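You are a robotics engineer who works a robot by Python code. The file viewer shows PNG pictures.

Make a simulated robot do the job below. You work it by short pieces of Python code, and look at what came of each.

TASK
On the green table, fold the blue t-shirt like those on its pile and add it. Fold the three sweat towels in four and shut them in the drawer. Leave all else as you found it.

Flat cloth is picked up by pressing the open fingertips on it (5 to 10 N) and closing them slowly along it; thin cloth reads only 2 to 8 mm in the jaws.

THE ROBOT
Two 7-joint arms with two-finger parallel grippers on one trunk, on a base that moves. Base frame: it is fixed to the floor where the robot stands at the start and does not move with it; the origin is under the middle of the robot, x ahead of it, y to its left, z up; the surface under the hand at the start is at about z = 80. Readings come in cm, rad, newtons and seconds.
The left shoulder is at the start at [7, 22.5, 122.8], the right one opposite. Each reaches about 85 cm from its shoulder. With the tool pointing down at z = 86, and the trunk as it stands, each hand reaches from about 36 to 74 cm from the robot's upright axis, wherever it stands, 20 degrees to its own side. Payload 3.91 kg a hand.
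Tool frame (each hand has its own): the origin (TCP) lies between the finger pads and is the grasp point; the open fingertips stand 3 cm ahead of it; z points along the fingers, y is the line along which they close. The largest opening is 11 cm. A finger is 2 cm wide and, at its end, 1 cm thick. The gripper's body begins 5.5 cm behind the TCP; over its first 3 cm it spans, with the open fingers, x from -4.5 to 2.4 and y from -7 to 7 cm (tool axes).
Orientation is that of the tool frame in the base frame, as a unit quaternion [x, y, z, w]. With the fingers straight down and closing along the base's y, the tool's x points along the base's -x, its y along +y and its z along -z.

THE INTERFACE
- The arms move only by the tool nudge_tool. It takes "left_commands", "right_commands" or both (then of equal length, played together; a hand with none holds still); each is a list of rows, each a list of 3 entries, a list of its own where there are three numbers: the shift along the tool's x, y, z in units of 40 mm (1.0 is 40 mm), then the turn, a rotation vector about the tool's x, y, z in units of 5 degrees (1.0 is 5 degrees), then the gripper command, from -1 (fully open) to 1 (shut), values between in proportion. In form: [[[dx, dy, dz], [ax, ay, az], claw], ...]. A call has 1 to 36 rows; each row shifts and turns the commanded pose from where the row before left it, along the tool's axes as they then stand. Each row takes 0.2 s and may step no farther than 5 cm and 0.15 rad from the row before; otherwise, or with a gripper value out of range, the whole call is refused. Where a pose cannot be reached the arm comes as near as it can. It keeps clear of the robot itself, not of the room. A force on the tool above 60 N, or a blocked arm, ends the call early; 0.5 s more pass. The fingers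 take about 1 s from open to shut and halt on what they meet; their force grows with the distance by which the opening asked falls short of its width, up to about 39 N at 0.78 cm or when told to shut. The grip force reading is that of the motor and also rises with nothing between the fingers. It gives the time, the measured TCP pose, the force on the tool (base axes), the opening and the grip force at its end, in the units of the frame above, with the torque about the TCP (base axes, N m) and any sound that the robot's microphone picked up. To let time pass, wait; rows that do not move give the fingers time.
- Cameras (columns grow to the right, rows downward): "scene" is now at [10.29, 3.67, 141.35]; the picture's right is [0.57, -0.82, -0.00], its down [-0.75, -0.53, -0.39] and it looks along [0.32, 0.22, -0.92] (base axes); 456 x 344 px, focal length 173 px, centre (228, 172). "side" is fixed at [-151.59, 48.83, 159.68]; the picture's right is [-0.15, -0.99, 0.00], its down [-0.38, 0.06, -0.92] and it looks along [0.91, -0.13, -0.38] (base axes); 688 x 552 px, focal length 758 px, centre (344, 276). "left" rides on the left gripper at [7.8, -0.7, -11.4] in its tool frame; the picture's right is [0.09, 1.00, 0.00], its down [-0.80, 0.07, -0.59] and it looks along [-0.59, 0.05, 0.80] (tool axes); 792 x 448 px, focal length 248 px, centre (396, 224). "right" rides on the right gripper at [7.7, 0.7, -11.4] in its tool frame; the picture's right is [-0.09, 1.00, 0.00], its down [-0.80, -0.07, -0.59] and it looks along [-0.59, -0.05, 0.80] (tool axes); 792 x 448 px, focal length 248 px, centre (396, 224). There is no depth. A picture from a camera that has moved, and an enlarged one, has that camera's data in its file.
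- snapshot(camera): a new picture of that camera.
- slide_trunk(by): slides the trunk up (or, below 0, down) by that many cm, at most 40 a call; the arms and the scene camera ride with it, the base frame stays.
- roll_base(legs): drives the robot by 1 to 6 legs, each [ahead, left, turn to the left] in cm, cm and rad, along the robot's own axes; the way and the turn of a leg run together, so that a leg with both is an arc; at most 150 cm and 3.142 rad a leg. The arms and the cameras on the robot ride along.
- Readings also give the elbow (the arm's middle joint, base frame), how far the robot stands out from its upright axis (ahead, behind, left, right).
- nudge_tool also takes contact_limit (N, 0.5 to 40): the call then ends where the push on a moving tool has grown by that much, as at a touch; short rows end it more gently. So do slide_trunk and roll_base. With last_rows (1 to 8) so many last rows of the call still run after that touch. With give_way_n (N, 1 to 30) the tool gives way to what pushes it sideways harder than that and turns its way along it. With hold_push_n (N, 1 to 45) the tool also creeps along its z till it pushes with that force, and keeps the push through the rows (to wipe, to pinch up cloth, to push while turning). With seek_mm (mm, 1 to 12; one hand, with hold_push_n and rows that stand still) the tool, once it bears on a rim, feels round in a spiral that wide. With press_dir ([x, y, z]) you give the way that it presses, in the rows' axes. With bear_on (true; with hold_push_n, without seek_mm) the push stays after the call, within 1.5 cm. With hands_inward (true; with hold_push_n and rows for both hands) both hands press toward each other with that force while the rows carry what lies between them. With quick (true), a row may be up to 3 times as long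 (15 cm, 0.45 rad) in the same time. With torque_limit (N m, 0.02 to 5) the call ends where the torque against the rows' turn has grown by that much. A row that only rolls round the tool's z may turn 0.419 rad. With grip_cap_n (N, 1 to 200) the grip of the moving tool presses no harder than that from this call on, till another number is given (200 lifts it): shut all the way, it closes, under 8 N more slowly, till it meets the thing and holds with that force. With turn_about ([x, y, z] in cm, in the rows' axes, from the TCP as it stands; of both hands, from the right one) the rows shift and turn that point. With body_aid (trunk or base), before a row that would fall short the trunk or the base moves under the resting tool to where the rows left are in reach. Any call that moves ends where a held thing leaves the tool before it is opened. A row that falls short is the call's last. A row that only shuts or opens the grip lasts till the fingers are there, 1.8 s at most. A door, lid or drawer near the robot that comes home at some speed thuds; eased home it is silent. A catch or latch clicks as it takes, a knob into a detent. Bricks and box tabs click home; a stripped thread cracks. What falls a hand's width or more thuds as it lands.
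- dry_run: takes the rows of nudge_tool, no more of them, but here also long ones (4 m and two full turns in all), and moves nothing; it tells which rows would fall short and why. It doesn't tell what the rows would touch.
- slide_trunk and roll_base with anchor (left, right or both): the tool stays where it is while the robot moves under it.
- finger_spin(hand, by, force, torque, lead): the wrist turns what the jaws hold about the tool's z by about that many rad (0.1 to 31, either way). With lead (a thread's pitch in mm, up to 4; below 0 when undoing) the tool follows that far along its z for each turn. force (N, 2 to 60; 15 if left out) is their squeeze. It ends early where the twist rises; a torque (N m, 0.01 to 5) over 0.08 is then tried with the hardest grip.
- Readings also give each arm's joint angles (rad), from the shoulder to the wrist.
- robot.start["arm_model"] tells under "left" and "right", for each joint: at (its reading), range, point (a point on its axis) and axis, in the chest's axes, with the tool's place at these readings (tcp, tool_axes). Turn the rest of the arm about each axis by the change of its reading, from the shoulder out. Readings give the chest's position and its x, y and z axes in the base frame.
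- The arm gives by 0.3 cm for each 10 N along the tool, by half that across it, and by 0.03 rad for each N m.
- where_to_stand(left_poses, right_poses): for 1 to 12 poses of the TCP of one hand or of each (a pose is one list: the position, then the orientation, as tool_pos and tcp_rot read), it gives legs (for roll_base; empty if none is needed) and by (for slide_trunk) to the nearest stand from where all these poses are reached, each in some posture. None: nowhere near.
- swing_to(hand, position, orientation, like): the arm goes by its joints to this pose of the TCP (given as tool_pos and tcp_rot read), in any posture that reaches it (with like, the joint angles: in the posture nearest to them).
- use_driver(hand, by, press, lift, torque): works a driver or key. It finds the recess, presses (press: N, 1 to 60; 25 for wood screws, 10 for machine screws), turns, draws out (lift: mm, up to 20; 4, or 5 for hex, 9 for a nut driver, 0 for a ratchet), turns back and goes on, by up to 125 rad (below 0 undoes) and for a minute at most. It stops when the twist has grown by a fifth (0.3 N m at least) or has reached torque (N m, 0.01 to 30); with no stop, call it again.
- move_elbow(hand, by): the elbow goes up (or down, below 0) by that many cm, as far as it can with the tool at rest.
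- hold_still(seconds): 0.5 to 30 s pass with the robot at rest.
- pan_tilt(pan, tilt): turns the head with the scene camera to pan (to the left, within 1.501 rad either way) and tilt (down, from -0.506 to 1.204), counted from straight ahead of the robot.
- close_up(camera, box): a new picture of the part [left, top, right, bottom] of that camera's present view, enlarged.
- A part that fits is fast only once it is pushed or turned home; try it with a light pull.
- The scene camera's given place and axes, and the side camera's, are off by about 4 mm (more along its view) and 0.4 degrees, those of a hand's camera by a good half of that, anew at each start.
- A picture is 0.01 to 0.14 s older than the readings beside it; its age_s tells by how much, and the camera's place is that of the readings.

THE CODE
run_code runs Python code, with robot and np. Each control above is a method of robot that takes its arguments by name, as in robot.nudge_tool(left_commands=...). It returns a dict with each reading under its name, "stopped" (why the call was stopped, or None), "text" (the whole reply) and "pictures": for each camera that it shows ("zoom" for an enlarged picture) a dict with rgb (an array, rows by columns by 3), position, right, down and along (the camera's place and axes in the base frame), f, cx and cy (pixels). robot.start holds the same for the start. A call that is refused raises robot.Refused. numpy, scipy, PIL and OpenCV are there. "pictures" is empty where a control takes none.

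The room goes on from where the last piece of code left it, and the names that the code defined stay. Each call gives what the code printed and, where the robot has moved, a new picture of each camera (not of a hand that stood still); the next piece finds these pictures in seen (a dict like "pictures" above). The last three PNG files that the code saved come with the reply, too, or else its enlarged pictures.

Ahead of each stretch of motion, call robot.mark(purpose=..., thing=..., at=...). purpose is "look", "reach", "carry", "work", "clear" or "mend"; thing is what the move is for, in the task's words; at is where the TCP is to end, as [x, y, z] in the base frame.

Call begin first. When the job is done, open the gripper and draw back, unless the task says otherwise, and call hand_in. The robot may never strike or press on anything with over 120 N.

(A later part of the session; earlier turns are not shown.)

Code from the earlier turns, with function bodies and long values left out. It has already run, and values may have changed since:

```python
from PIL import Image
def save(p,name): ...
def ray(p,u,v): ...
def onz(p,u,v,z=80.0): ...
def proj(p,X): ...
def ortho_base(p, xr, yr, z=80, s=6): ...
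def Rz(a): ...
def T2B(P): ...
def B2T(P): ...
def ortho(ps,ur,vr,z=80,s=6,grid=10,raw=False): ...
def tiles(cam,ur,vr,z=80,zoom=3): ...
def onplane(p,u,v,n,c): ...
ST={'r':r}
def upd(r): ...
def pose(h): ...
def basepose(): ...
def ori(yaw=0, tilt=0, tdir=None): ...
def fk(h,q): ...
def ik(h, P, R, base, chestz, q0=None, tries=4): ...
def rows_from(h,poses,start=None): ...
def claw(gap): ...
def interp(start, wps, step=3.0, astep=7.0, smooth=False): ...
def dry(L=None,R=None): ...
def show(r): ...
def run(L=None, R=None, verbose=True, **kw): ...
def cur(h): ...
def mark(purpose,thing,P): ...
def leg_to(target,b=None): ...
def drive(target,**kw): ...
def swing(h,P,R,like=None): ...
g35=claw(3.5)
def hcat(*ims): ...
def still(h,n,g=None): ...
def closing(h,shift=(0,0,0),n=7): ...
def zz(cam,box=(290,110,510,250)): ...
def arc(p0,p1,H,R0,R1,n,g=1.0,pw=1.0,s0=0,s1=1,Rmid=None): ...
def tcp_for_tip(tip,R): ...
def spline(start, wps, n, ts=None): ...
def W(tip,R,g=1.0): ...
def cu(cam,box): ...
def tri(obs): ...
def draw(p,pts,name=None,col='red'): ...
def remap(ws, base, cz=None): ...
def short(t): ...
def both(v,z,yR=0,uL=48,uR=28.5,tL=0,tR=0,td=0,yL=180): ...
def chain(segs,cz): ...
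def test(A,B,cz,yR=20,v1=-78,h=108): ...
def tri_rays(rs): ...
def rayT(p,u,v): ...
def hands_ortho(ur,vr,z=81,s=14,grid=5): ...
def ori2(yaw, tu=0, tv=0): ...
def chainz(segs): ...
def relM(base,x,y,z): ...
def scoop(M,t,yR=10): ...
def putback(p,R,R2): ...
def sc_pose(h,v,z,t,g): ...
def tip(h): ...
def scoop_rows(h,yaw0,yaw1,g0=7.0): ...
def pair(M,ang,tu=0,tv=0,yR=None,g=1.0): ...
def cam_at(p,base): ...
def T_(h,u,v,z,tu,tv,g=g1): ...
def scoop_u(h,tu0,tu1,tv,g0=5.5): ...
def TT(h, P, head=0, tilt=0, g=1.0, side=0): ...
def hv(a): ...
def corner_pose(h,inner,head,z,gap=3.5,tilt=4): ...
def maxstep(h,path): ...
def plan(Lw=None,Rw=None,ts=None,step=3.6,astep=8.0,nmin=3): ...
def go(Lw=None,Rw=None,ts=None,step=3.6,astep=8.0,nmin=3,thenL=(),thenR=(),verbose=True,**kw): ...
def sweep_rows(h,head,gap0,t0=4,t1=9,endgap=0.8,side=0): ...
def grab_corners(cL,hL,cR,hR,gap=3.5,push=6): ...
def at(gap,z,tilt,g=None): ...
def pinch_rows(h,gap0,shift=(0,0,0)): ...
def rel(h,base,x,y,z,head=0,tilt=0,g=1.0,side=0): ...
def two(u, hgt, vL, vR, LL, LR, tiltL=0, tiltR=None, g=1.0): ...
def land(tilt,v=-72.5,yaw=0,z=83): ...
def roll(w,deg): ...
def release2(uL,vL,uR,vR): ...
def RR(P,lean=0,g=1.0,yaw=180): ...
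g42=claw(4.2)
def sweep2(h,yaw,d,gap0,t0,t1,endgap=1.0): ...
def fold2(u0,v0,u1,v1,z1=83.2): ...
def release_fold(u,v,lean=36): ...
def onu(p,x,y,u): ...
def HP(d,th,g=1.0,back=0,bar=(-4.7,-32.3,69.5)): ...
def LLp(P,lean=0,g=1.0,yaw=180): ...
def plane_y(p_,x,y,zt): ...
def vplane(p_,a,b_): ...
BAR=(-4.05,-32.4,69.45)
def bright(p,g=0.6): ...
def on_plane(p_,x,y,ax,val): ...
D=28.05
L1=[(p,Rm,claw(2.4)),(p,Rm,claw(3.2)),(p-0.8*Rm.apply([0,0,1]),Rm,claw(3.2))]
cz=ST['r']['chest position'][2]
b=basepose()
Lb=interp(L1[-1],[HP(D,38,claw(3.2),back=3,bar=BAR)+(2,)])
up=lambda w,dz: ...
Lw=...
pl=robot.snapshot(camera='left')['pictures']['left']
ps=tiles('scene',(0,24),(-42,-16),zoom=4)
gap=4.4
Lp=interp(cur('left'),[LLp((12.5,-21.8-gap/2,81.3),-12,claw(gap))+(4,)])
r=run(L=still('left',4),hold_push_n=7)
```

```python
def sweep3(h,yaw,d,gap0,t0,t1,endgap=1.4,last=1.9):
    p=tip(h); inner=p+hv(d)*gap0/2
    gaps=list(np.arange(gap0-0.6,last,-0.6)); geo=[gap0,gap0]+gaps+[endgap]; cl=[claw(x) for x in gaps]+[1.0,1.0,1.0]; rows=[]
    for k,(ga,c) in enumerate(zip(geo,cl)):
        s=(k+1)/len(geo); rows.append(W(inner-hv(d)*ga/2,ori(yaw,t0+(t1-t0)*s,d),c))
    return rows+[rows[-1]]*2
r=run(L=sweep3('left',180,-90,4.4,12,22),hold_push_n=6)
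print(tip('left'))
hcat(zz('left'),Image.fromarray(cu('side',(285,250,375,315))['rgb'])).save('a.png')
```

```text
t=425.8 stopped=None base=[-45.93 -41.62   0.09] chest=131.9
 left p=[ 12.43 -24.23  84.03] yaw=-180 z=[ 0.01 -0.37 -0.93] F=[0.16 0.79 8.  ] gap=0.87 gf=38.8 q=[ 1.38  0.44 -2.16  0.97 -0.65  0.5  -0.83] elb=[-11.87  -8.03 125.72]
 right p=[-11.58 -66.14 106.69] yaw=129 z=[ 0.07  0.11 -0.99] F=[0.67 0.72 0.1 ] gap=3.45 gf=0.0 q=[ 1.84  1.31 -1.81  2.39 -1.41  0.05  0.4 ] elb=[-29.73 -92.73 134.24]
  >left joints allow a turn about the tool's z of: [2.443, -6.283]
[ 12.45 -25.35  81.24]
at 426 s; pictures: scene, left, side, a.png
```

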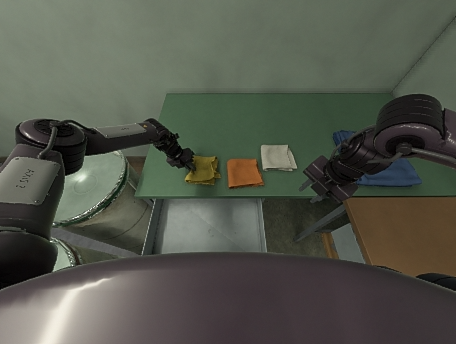

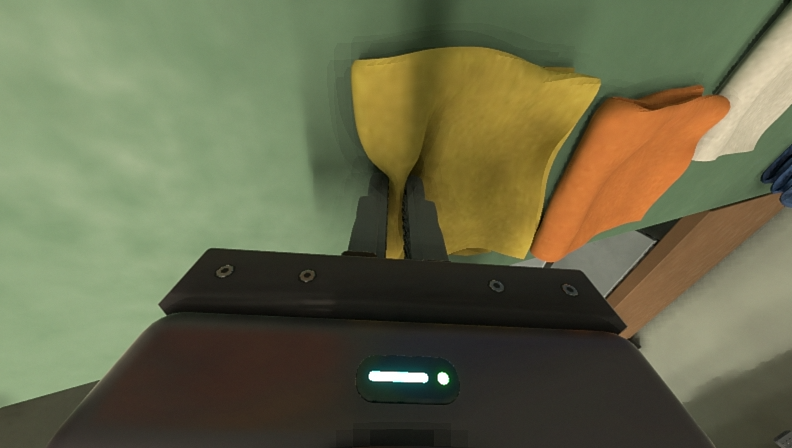

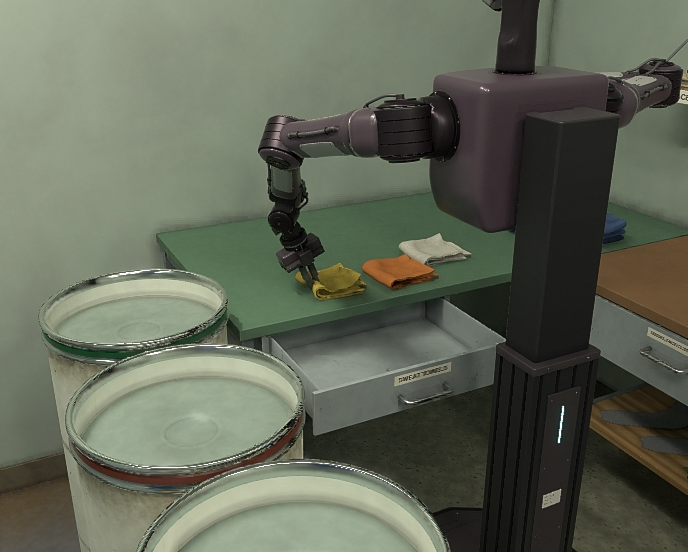

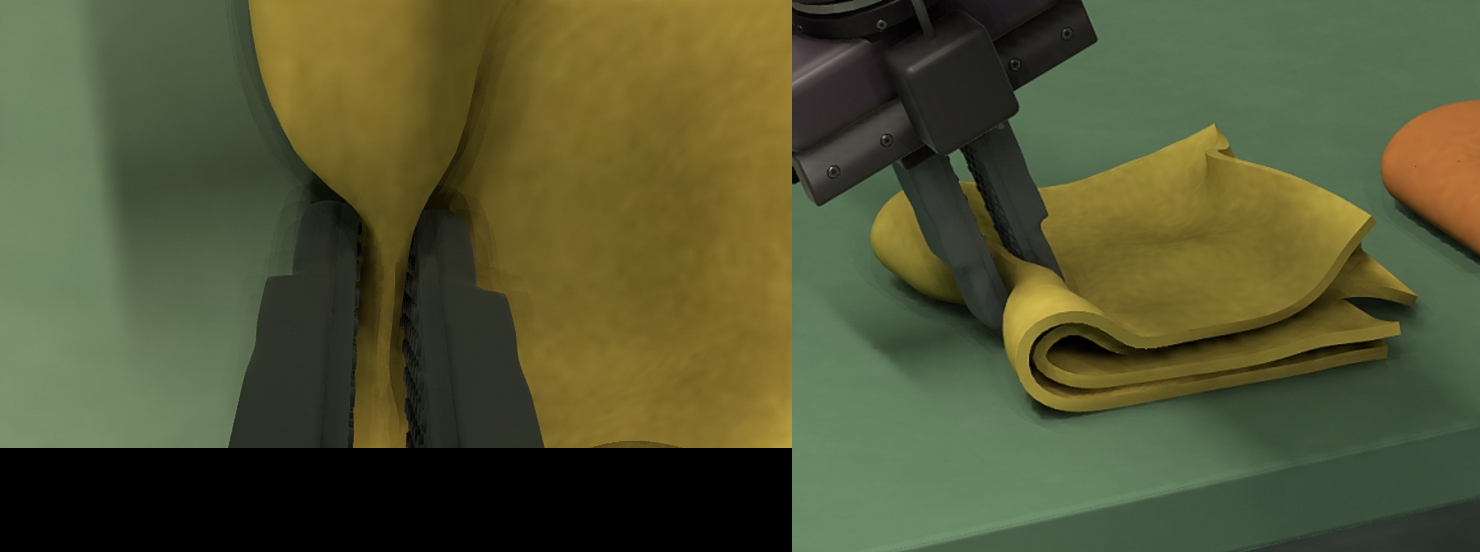

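```python
def SP(P,yaw,tilt,g=1.0,h='left'):
    # spine grip: towel trails toward heading yaw+90 (left hand) ; fingers lean that way
    return W(P,ori(yaw,tilt,yaw+90),g)
Lw=[SP((12.3,-25,85),180,22),SP((10.5,-23.5,93),192,20),SP((4,-19,96.5),232,20),SP((-6,-16.2,94),270,22)]
mark('carry','yellow sweat towel',(-18.5,-16.2,71))
r=go(Lw,None,step=2.4,astep=7)
hcat(zz('left',(280,40,560,250)),Image.fromarray(cu('side',(255,215,385,330))['rgb'])).save('a.png')
save(cu('scene',(120,140,240,230)),'b.png')
```

```text
t=429.7 stopped=None base=[-45.93 -41.62   0.09] chest=132.0
 left p=[ -6.99 -15.92  96.53] yaw=-90 z=[ 0.36 -0.   -0.93] F=[-0.76  0.26  0.8 ] gap=0.81 gf=39.2 q=[ 1.54  1.3  -1.99  2.28 -0.96 -0.58  0.83] elb=[-28.99   9.06 130.86]
 right p=[-11.59 -66.09 106.7 ] yaw=129 z=[ 0.07  0.11 -0.99] F=[0.13 0.38 0.3 ] gap=3.45 gf=0.1 q=[ 1.84  1.31 -1.81  2.39 -1.4   0.05  0.39] elb=[-30.03 -93.09 134.06]
  >left joints allow a turn about the tool's z of: [3.84, -2.094]
at 431 s; pictures: scene, left, side, a.png, b.png
```

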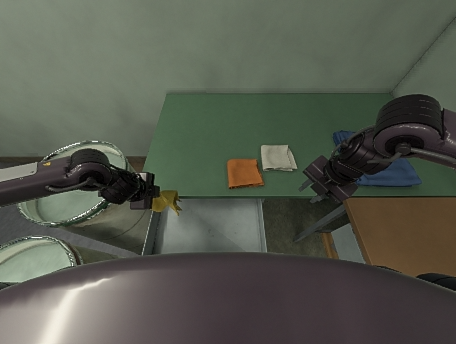

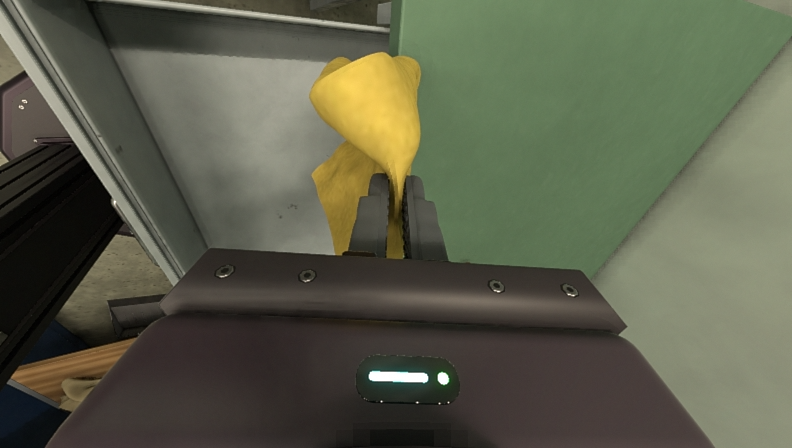

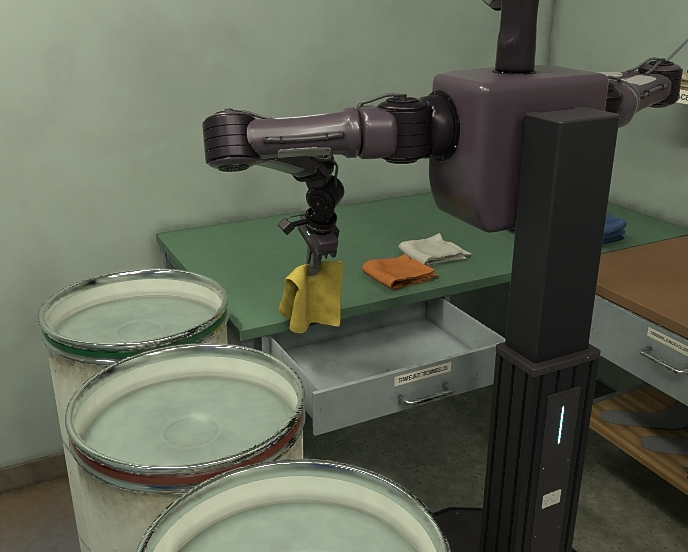

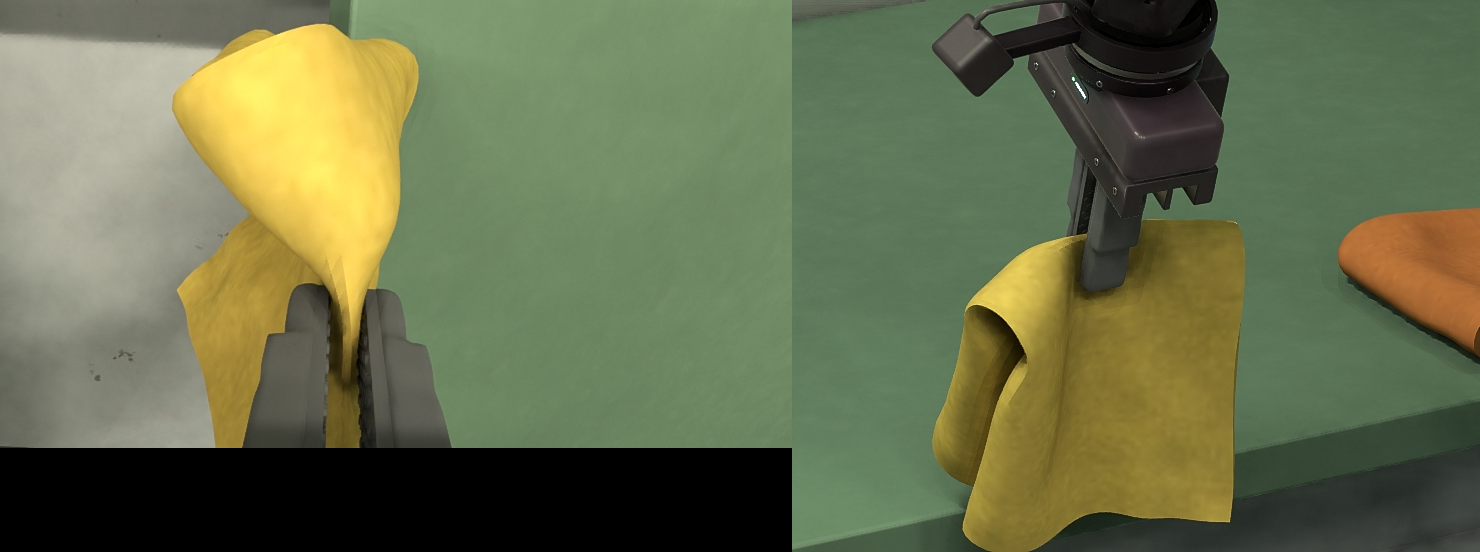

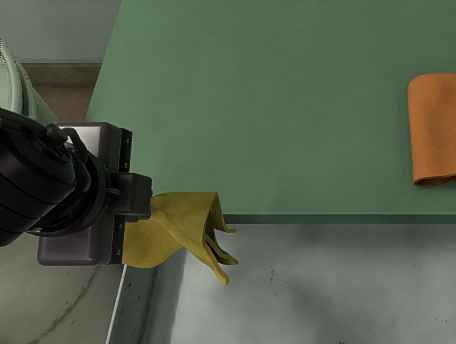

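```python
ps=cu('side',(262,245,372,345)); save(ps,'a.png')
pl=robot.snapshot(camera='left')['pictures']['left']; pl=cu('left',(260,30,560,260)); save(pl,'b.png')
pc=cu('scene',(140,175,200,225)); save(pc,'c.png')
print(tip('left'))
```

```text
[ -5.9  -15.93  93.74]
at 431 s; pictures: a.png, b.png, c.png
```

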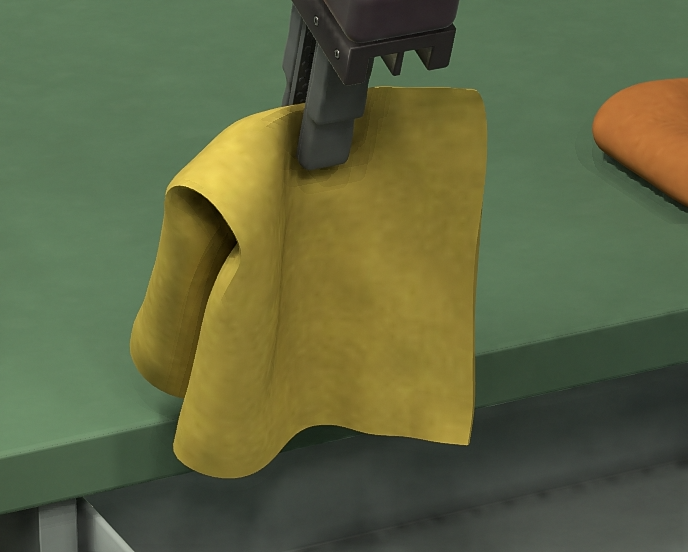

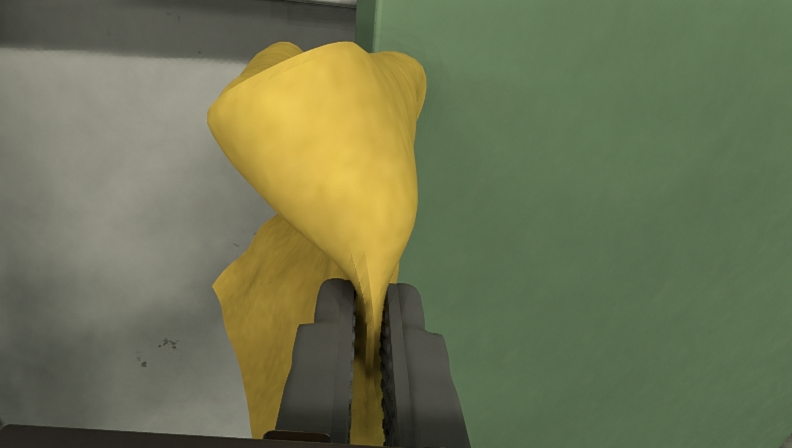

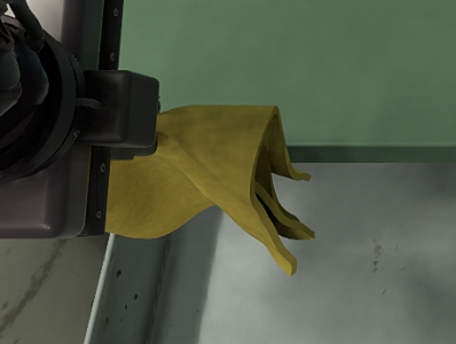

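```python
print('lead open corner',tri([(ps,469,444),(pl,213,288),(pc,294,274)]))
print('spine open end',tri([(ps,478,90),(pc,277,107)]))
print('lead tube bottom',tri([(ps,176,455),(pl,285,42)]))
print('trail tube bottom',tri([(ps,131,350),(pl,420,60)]))
print('spine closed end',tri([(ps,170,188),(pl,352,42)]))
for xy in [(313,236),(308,178)]: print(on_plane(pc,*xy,2,82.0))
```

```text
lead open corner (array([ -9.71, -21.31,  80.22]), [0.22, 0.23, 0.09])
spine open end (array([ -5.61, -23.4 ,  94.69]), [0.25, 0.25])
lead tube bottom (array([-5.43, -9.41, 80.36]), [0.05, 0.05])
trail tube bottom (array([ 0.23, -9.65, 82.88]), [0.08, 0.08])
spine closed end (array([-6.92, -8.79, 93.33]), [0.07, 0.07])
[ -7.85 -22.63  82.  ]
[ -4.06 -21.78  82.  ]
at 431 s; pictures: none, as the robot has not moved
```

```python
def lay_path(v,Lh=13.5,yaw=270,h='left'):
    z0=66.3+Lh
    pts=[(-8.3,z0+10.5,22),(-7.8,z0+5.5,23),(-4.6,z0+1.6,24),(-4.0,z0-0.5,24),(-7.5,z0-1.0,23),(-11.3,z0-2.3,20),(-15.3,z0-5.6,14),(-18.3,70.6,5),(-19.3,68.9,1)]
    return [W((u,v,z),ori(yaw,t,0),1.0) for u,z,t in pts]
mark('carry','yellow sweat towel',(-19.3,-15.8,71.9))
r=go(lay_path(-15.8),None,step=1.6)
pl=robot.snapshot(camera='left')['pictures']['left']
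hcat(zz('left',(300,30,640,260)),Image.fromarray(cu('side',(262,300,392,400))['rgb'])).save('a.png')
save(cu('scene',(135,185,235,260)),'b.png')
```

```text
t=436.5 stopped=None base=[-45.93 -41.62   0.09] chest=131.9
 left p=[-19.4  -15.91  71.91] yaw=-90 z=[ 0.02 -0.01 -1.  ] F=[ 1.2  -0.51  2.9 ] gap=0.80 gf=38.4 q=[ 0.96  0.94 -2.13  1.75 -0.51 -0.51  0.62] elb=[-23.66   4.04 119.94]
 right p=[-11.53 -66.16 106.71] yaw=129 z=[ 0.07  0.11 -0.99] F=[ 0.09 -0.03 -0.5 ] gap=3.45 gf=0.1 q=[ 1.84  1.31 -1.81  2.39 -1.4   0.05  0.39] elb=[-29.74 -92.94 134.19]
  >left joints allow a turn about the tool's z of: [3.84, -2.618]
at 437 s; pictures: scene, left, side, a.png, b.png
```

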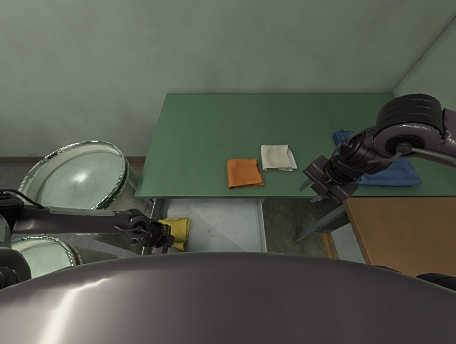

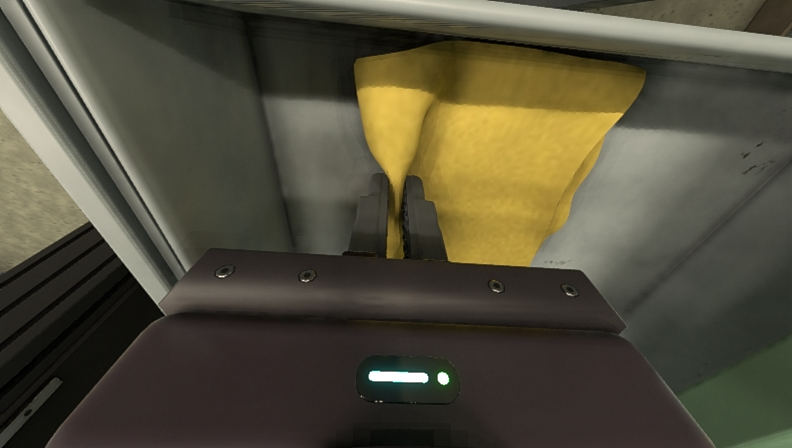

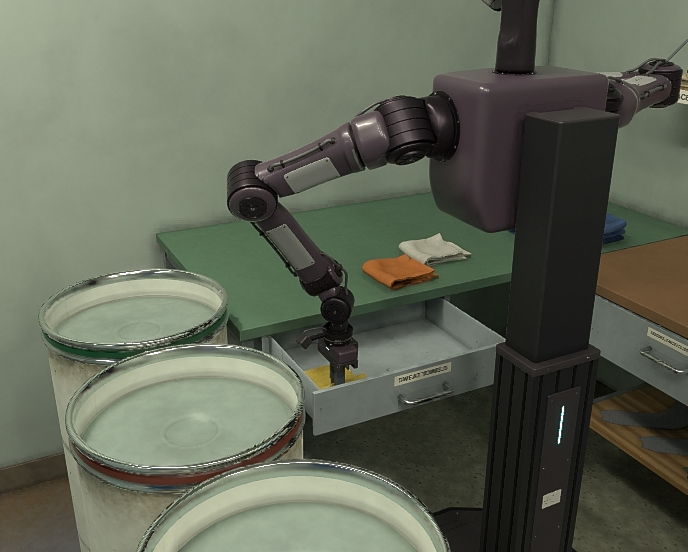

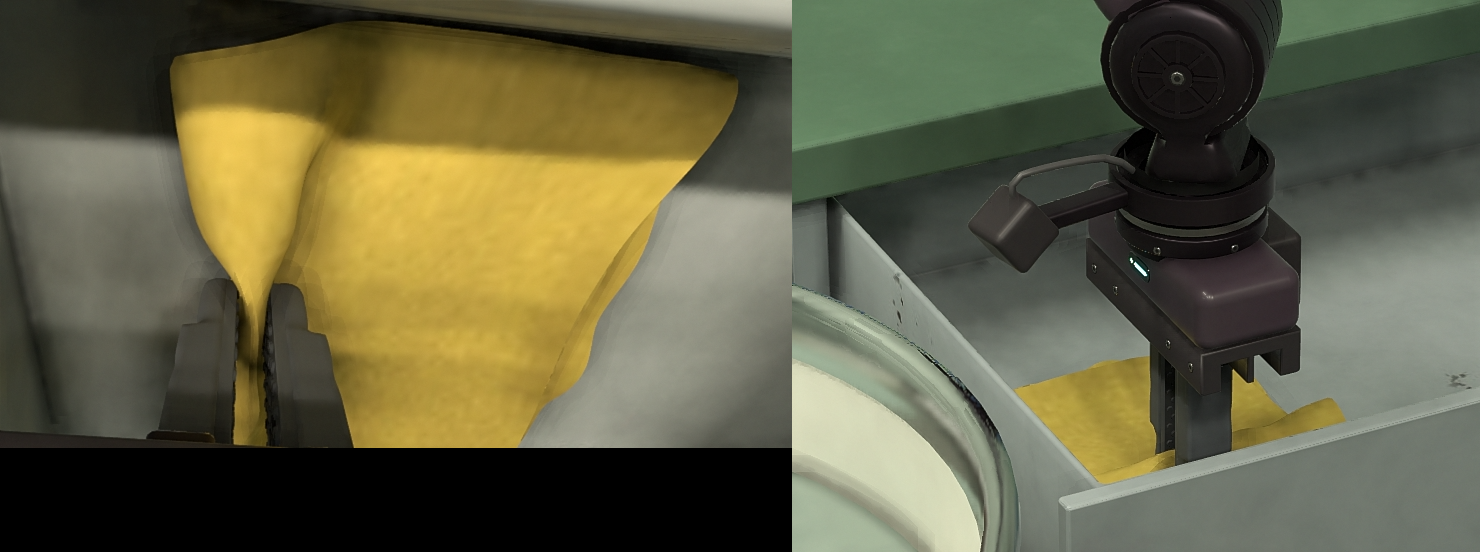

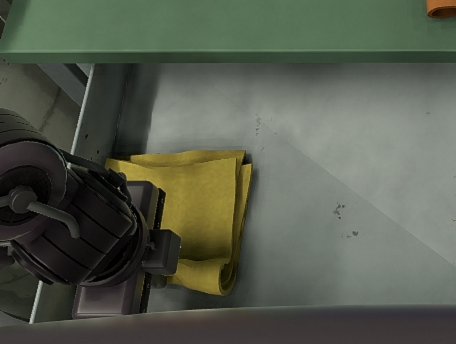

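```python
mark('clear','yellow sweat towel',(-17,-17,84))
t0=tip('left')
L1=[TT('left',(t0[0],t0[1],z),0,1,claw(gp)) for gp,z in [(1.8,69.1),(3.0,69.2),(4.4,69.5),(4.4,70.2),(4.4,71.5)]]
g44=claw(4.4)
Lw=[TT('left',(-18.8,-16.2,76),0,1,g44),TT('left',(-13,-22,86),-18,0,g44),LLp((2,-36,89.5),-5,g44,208),LLp((10.5,-42.7,86),-11,g44)]
L2=spline(L1[-1],Lw,18,[0,2,6.5,13.5,18])
print(maxstep('left',L1+L2)); t=dry(L=L1+L2)['text']; assert 'every row' in t,t
run(L=L1+L2[:4],verbose=False)
a=zz('left',(280,30,640,260))
mark('reach','orange sweat towel',Lw[-1][0])
r=run(L=L2[4:])
pl=robot.snapshot(camera='left')['pictures']['left']
ps=tiles('scene',(-28,0),(-32,-4),z=68,zoom=4)
hcat(ortho(pl,(-2,26),(-64,-34),s=18,grid=5,z=81.3),ortho(ps,(-28,0),(-32,-4),s=18,grid=5,z=68.3)).save('a.png')
a.save('c.png')
pS=cu('side',(262,300,452,420)); save(pS,'b.png')
```

```text
(np.float64(3.268606898521948), np.float64(6.3606837985420945))
t=447.5 stopped=None base=[-45.93 -41.62   0.09] chest=132.0
 left p=[ 10.56 -42.1   88.85] yaw=-180 z=[-0.   -0.19 -0.98] F=[0.48 0.47 0.4 ] gap=4.43 gf=0.0 q=[ 1.43  0.06 -2.    0.94 -0.97  0.24 -0.6 ] elb=[ -9.29 -19.28 126.83]
 right p=[-11.57 -66.19 106.89] yaw=129 z=[ 0.07  0.11 -0.99] F=[ 0.51 -0.07 -0.3 ] gap=3.45 gf=0.1 q=[ 1.84  1.31 -1.81  2.4  -1.41  0.05  0.4 ] elb=[-29.94 -92.8  134.5 ]
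  >left joints allow a turn about the tool's z of: [2.793, -4.887]
at 447 s; pictures: scene, left, side, a.png, c.png, b.png
```

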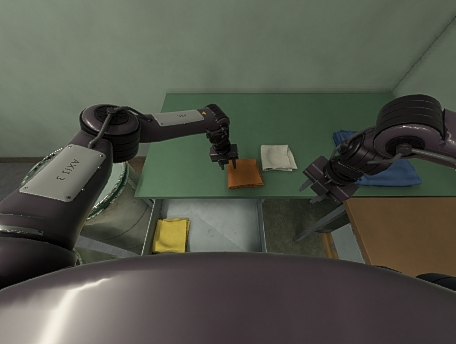

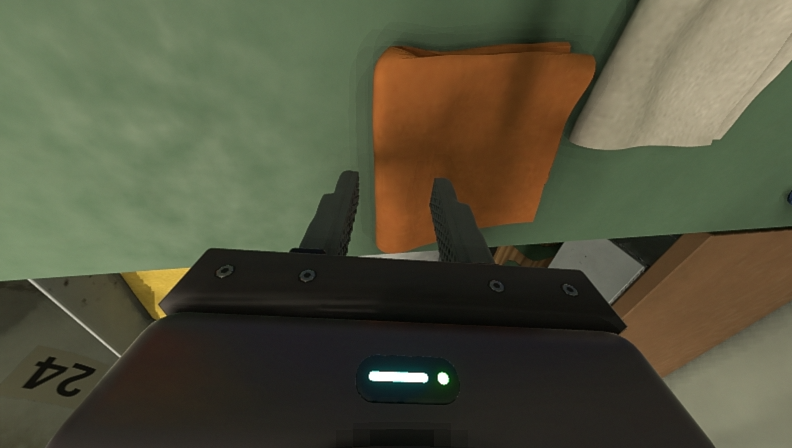

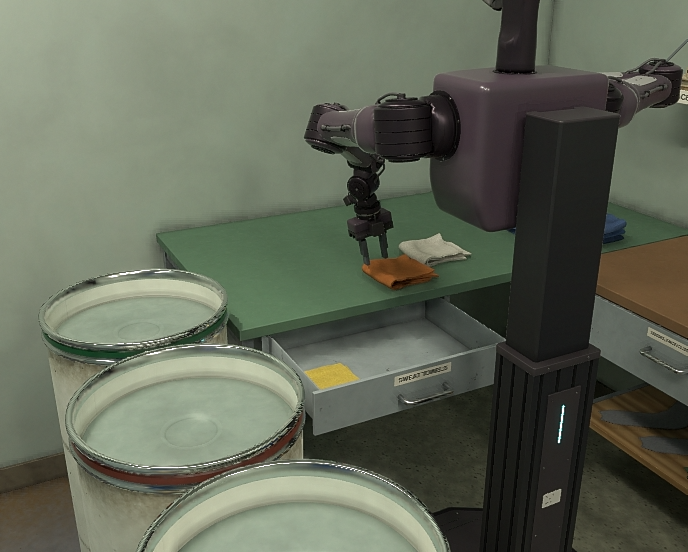

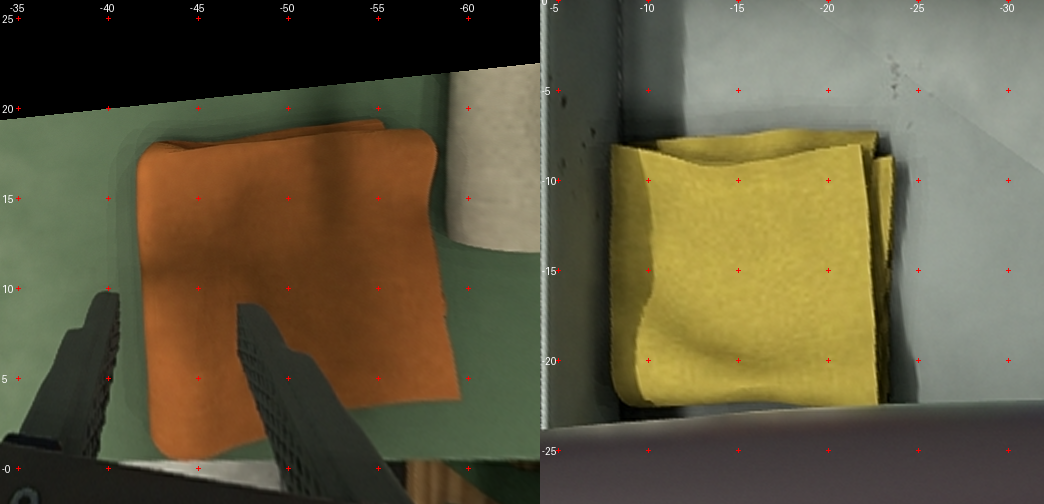

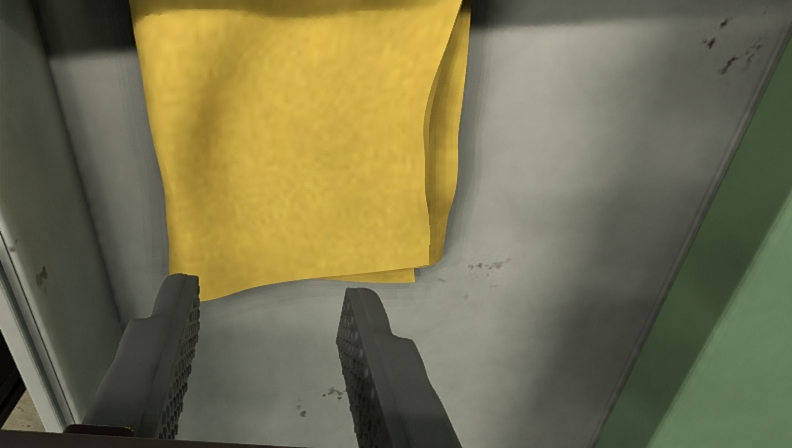

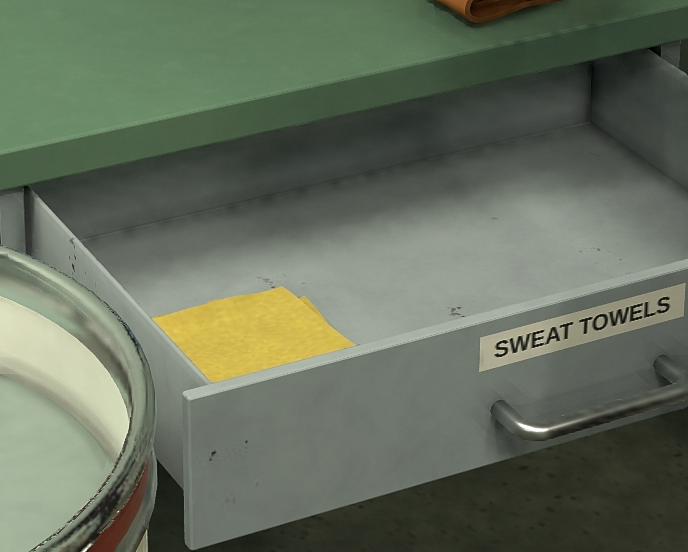

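```python
pc=cu('scene',(170,190,270,262)); bright(pc,0.9).save('c.png')
gap=4.4
mark('reach','orange sweat towel',(10.5,-42.9,83.6))
Lp=interp(cur('left'),[W((10.55,-41.35-gap/2,81.3),ori(183,12,273),claw(gap))+(4,)])
run(L=Lp,verbose=False)
r=run(L=still('left',4),hold_push_n=7,verbose=False)
print(tip('left'),r['left_ft_force'])
a=hcat(zz('left'),Image.fromarray(cu('side',(350,240,440,305))['rgb'])); a.save('a.png')
sw=sweep3('left',183,273,4.4,12,22); t=dry(L=sw)['text']; print(t)
if r['left_ft_force'][2]>1.5 and tip('left')[2]<81.0 and 'every row' in t:
    r=run(L=sw,hold_push_n=6)
print(tip('left'))
hcat(zz('left'),Image.fromarray(cu('side',(350,240,440,305))['rgb'])).save('b.png')
```

```text
[ 10.76 -43.44  80.81] [-1.4, 1.1, 4.7]
every row is in reach
t=452.5 stopped=None base=[-45.93 -41.62   0.09] chest=131.9
 left p=[ 10.58 -43.63  83.87] yaw=-177 z=[ 0.02 -0.38 -0.93] F=[-1.57  2.22  5.9 ] gap=1.03 gf=36.1 q=[ 1.27  0.1  -1.95  0.87 -0.76  0.26 -0.64] elb=[-10.66 -18.11 122.63]
 right p=[-11.62 -66.12 106.82] yaw=129 z=[ 0.07  0.11 -0.99] F=[ 0.26  0.76 -0.4 ] gap=3.45 gf=0.2 q=[ 1.84  1.32 -1.81  2.39 -1.4   0.05  0.4 ] elb=[-29.55 -92.9  133.99]
  >left joints allow a turn about the tool's z of: [2.793, -5.061]
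[ 10.65 -44.76  81.09]
at 453 s; pictures: scene, left, side, c.png, a.png, b.png
```

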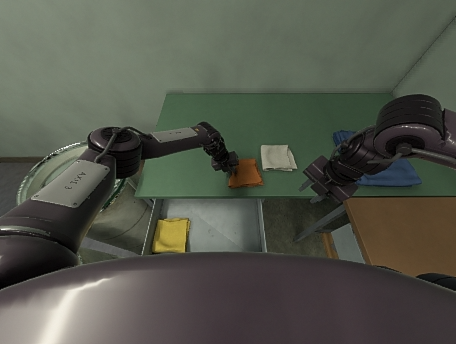

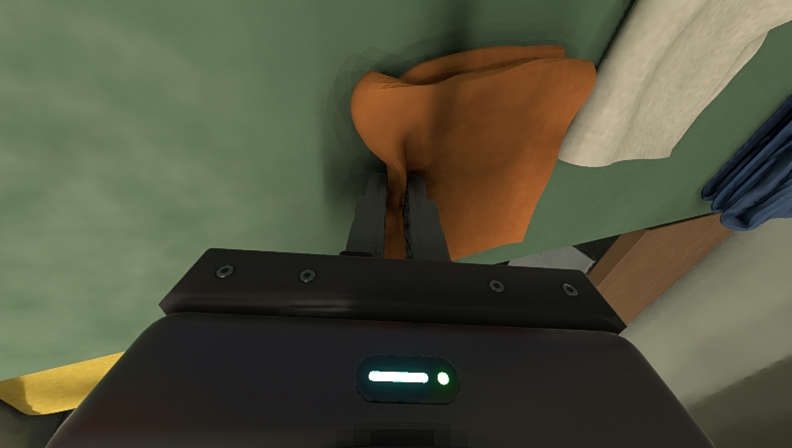

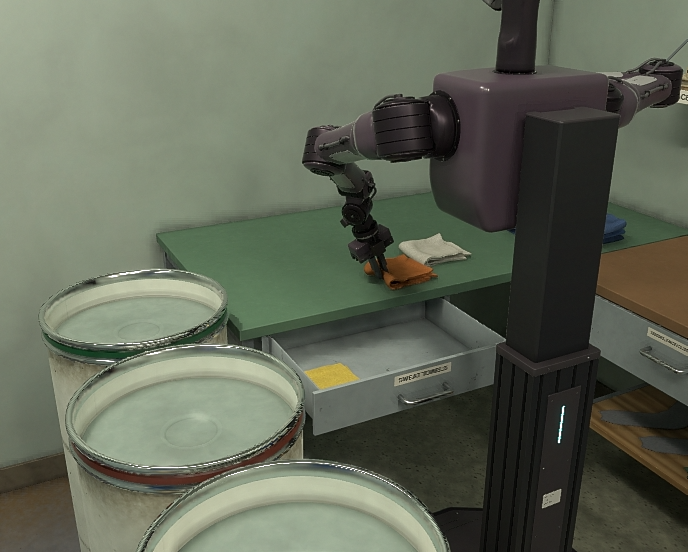

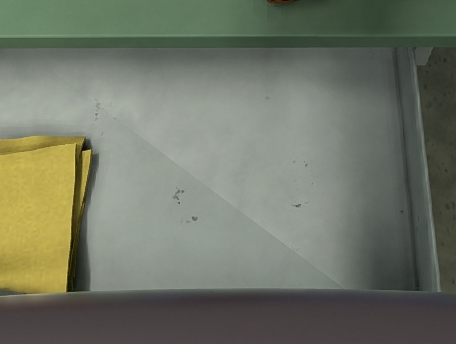

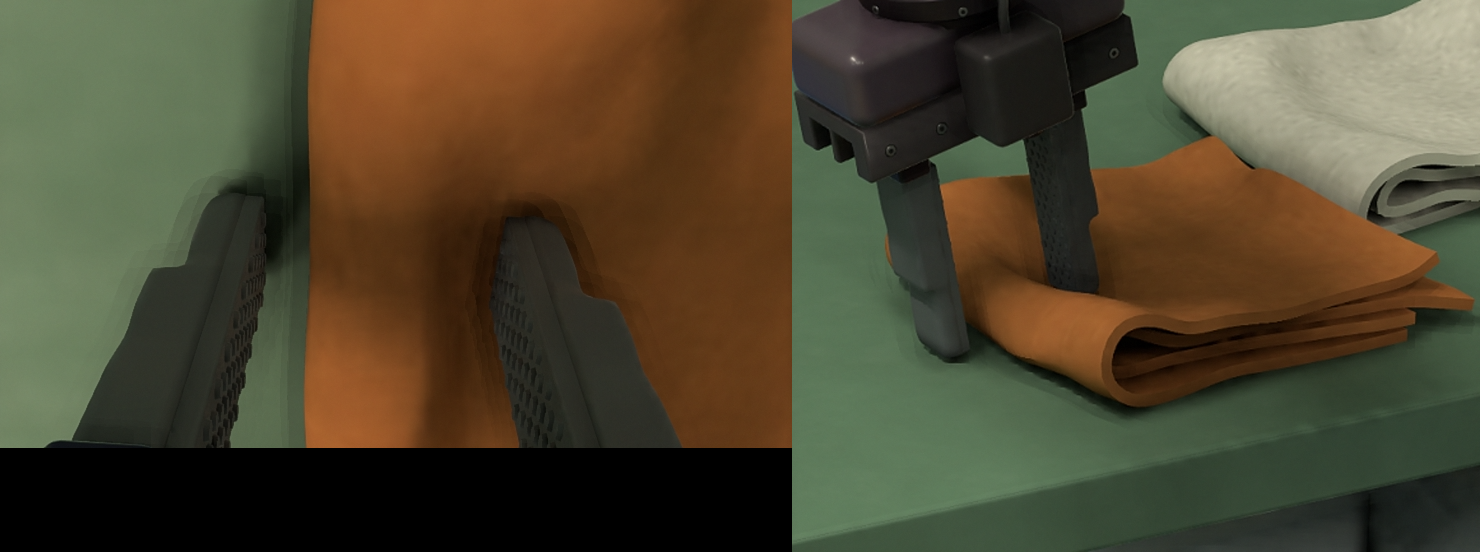

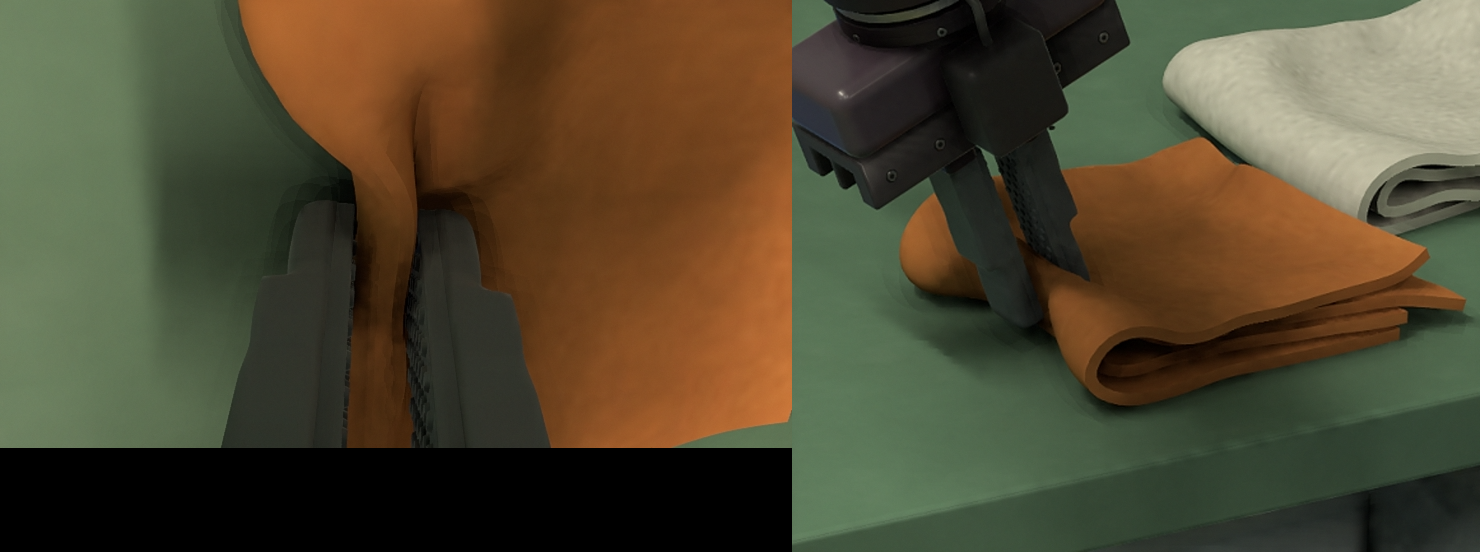

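```python
print('floor',tri([(pc,178,193),(pS,457,312)]),tri([(pc,296,205),(pS,590,250)]))
Lw=[SP((10.5,-44.4,85),183,22),SP((9,-42.5,93),195,20),SP((2,-36.5,96.5),236,20),SP((-7.8,-32.1,93),270,22)]
mark('carry','orange sweat towel',(-19.3,-32.1,72))
r=go(Lw,None,step=2.4,astep=7,thenL=lay_path(-32.1))
ps=cu('side',(325,235,445,335)); save(ps,'a.png')
pl=cu('left',(260,30,560,260)); save(pl,'b.png')
pc=cu('scene',(170,170,250,230)); save(pc,'c.png')
print(tip('left'))
```

```text
floor (array([-12.74, -32.87,  66.64]), [0.06, 0.06]) (array([-13.71, -44.21,  68.83]), [1.12, 1.12])
t=456.3 stopped=None base=[-45.93 -41.62   0.09] chest=132.0
 left p=[ -8.9  -32.16  96.  ] yaw=-90 z=[ 0.37 -0.   -0.93] F=[-0.28  0.1  -1.6 ] gap=0.90 gf=31.4 q=[ 1.51  0.55 -1.95  2.2  -1.28 -0.66  1.62] elb=[-12.56  -4.94 129.54]
 right p=[-11.58 -66.1  106.81] yaw=129 z=[ 0.07  0.11 -0.99] F=[-0.25  0.19  0.2 ] gap=3.45 gf=0.2 q=[ 1.84  1.31 -1.81  2.39 -1.4   0.05  0.39] elb=[-29.5  -92.73 134.  ]
  >left joints allow a turn about the tool's z of: [4.887, -1.396]
[ -7.79 -32.17  93.21]
at 457 s; pictures: scene, left, side, a.png, b.png, c.png
```

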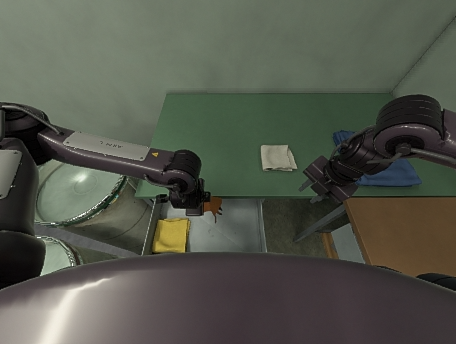

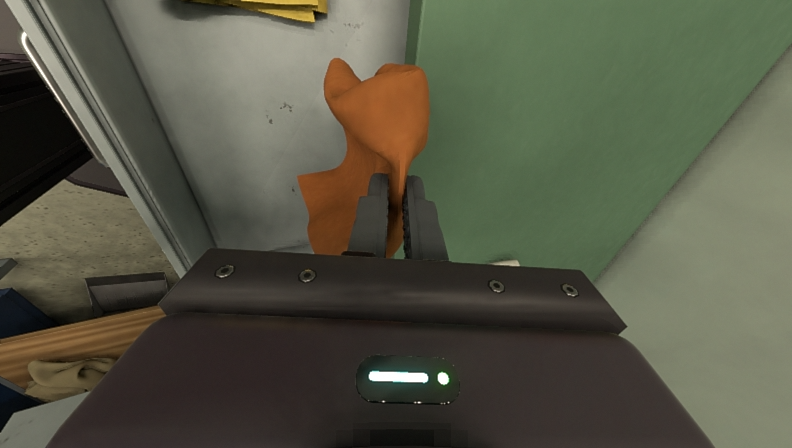

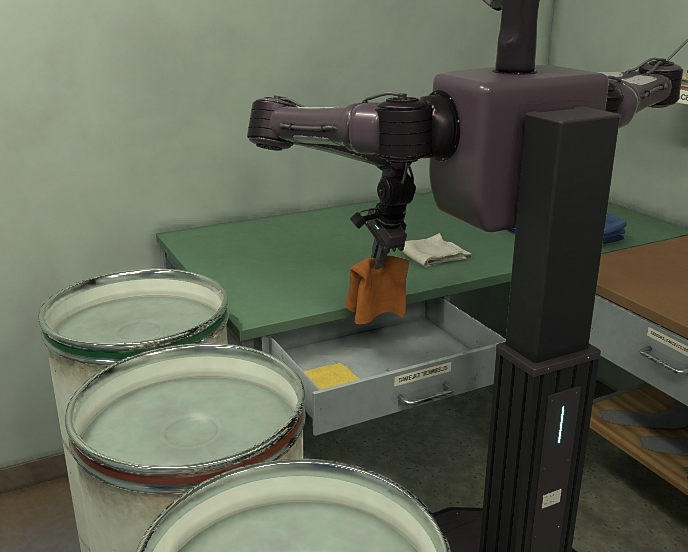

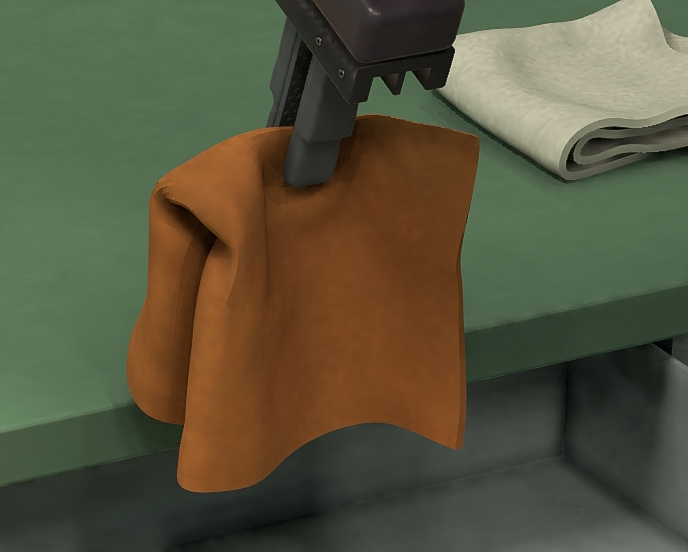

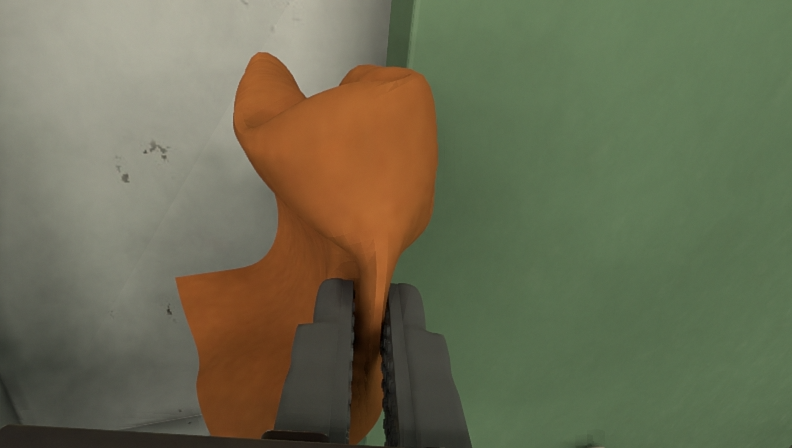

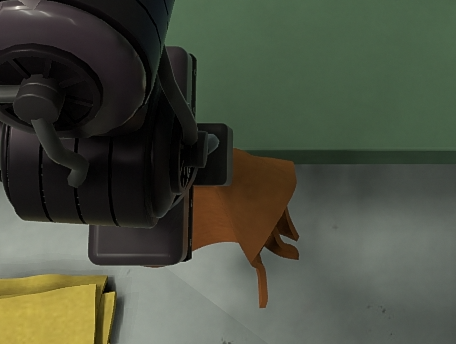

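```python
print('lead open corner',tri([(ps,460,448),(pl,176,278),(pc,263,307)]))
print('spine open end',tri([(ps,479,136),(pc,294,164)]))
print('lead tube bottom',tri([(ps,179,485),(pl,262,53)]))
print('trail tube bottom',tri([(ps,128,380),(pl,365,66)]))
print('lead mid',tri([(ps,365,423),(pl,277,235)]))
```

```text
lead open corner (array([-13.45, -36.83,  80.52]), [0.29, 0.42, 0.16])
spine open end (array([ -8.35, -40.  ,  93.21]), [0.66, 0.66])
lead tube bottom (array([ -8.1 , -26.08,  78.99]), [0.01, 0.01])
trail tube bottom (array([ -4.07, -25.89,  82.39]), [0.21, 0.21])
lead mid (array([ -7.96, -35.02,  79.87]), [0.46, 0.46])
at 457 s; pictures: none, as the robot has not moved
```

```python
def lay_path2(v,z0,dy=14,yaw=270,sg=1):
    pts=[(-8.0,z0+10,24,.25),(-7.8,z0+5.2,27,.6),(-4.9,z0+1.4,30,.95),(-4.2,z0-0.8,30,1),(-7.5,z0-1.4,28,.9),(-11.3,z0-2.8,23,.6),(-15.3,z0-6.0,15,.25),(-18.3,70.8,5,.05),(-19.4,69.1,1,0)]
    return [W((u,v,z),ori(yaw+sg*dy*k,t,0),1.0) for u,z,t,k in pts]
mark('carry','orange sweat towel',(-19.4,-32.0,72.1))
r=go(lay_path2(-32.0,80.4),None,step=1.6)
hcat(zz('left',(300,30,640,260)),Image.fromarray(cu('side',(312,300,442,400))['rgb'])).save('a.png')
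save(cu('scene',(160,185,260,260)),'b.png')
```

```text
t=462.0 stopped=None base=[-45.93 -41.62   0.09] chest=132.0
 left p=[-19.56 -32.26  71.96] yaw=-90 z=[ 0.02 -0.   -1.  ] F=[0.41 0.6  4.7 ] gap=0.85 gf=30.0 q=[ 1.    0.42 -2.17  1.64 -0.74 -0.58  1.14] elb=[-15.77  -8.62 116.06]
 right p=[-11.64 -66.13 106.82] yaw=129 z=[ 0.07  0.11 -0.99] F=[-0.16 -0.79  0.  ] gap=3.45 gf=0.0 q=[ 1.84  1.31 -1.81  2.39 -1.4   0.05  0.39] elb=[-29.5  -92.73 134.  ]
  >left joints allow a turn about the tool's z of: [4.363, -4.887]
at 462 s; pictures: scene, left, side, a.png, b.png
```

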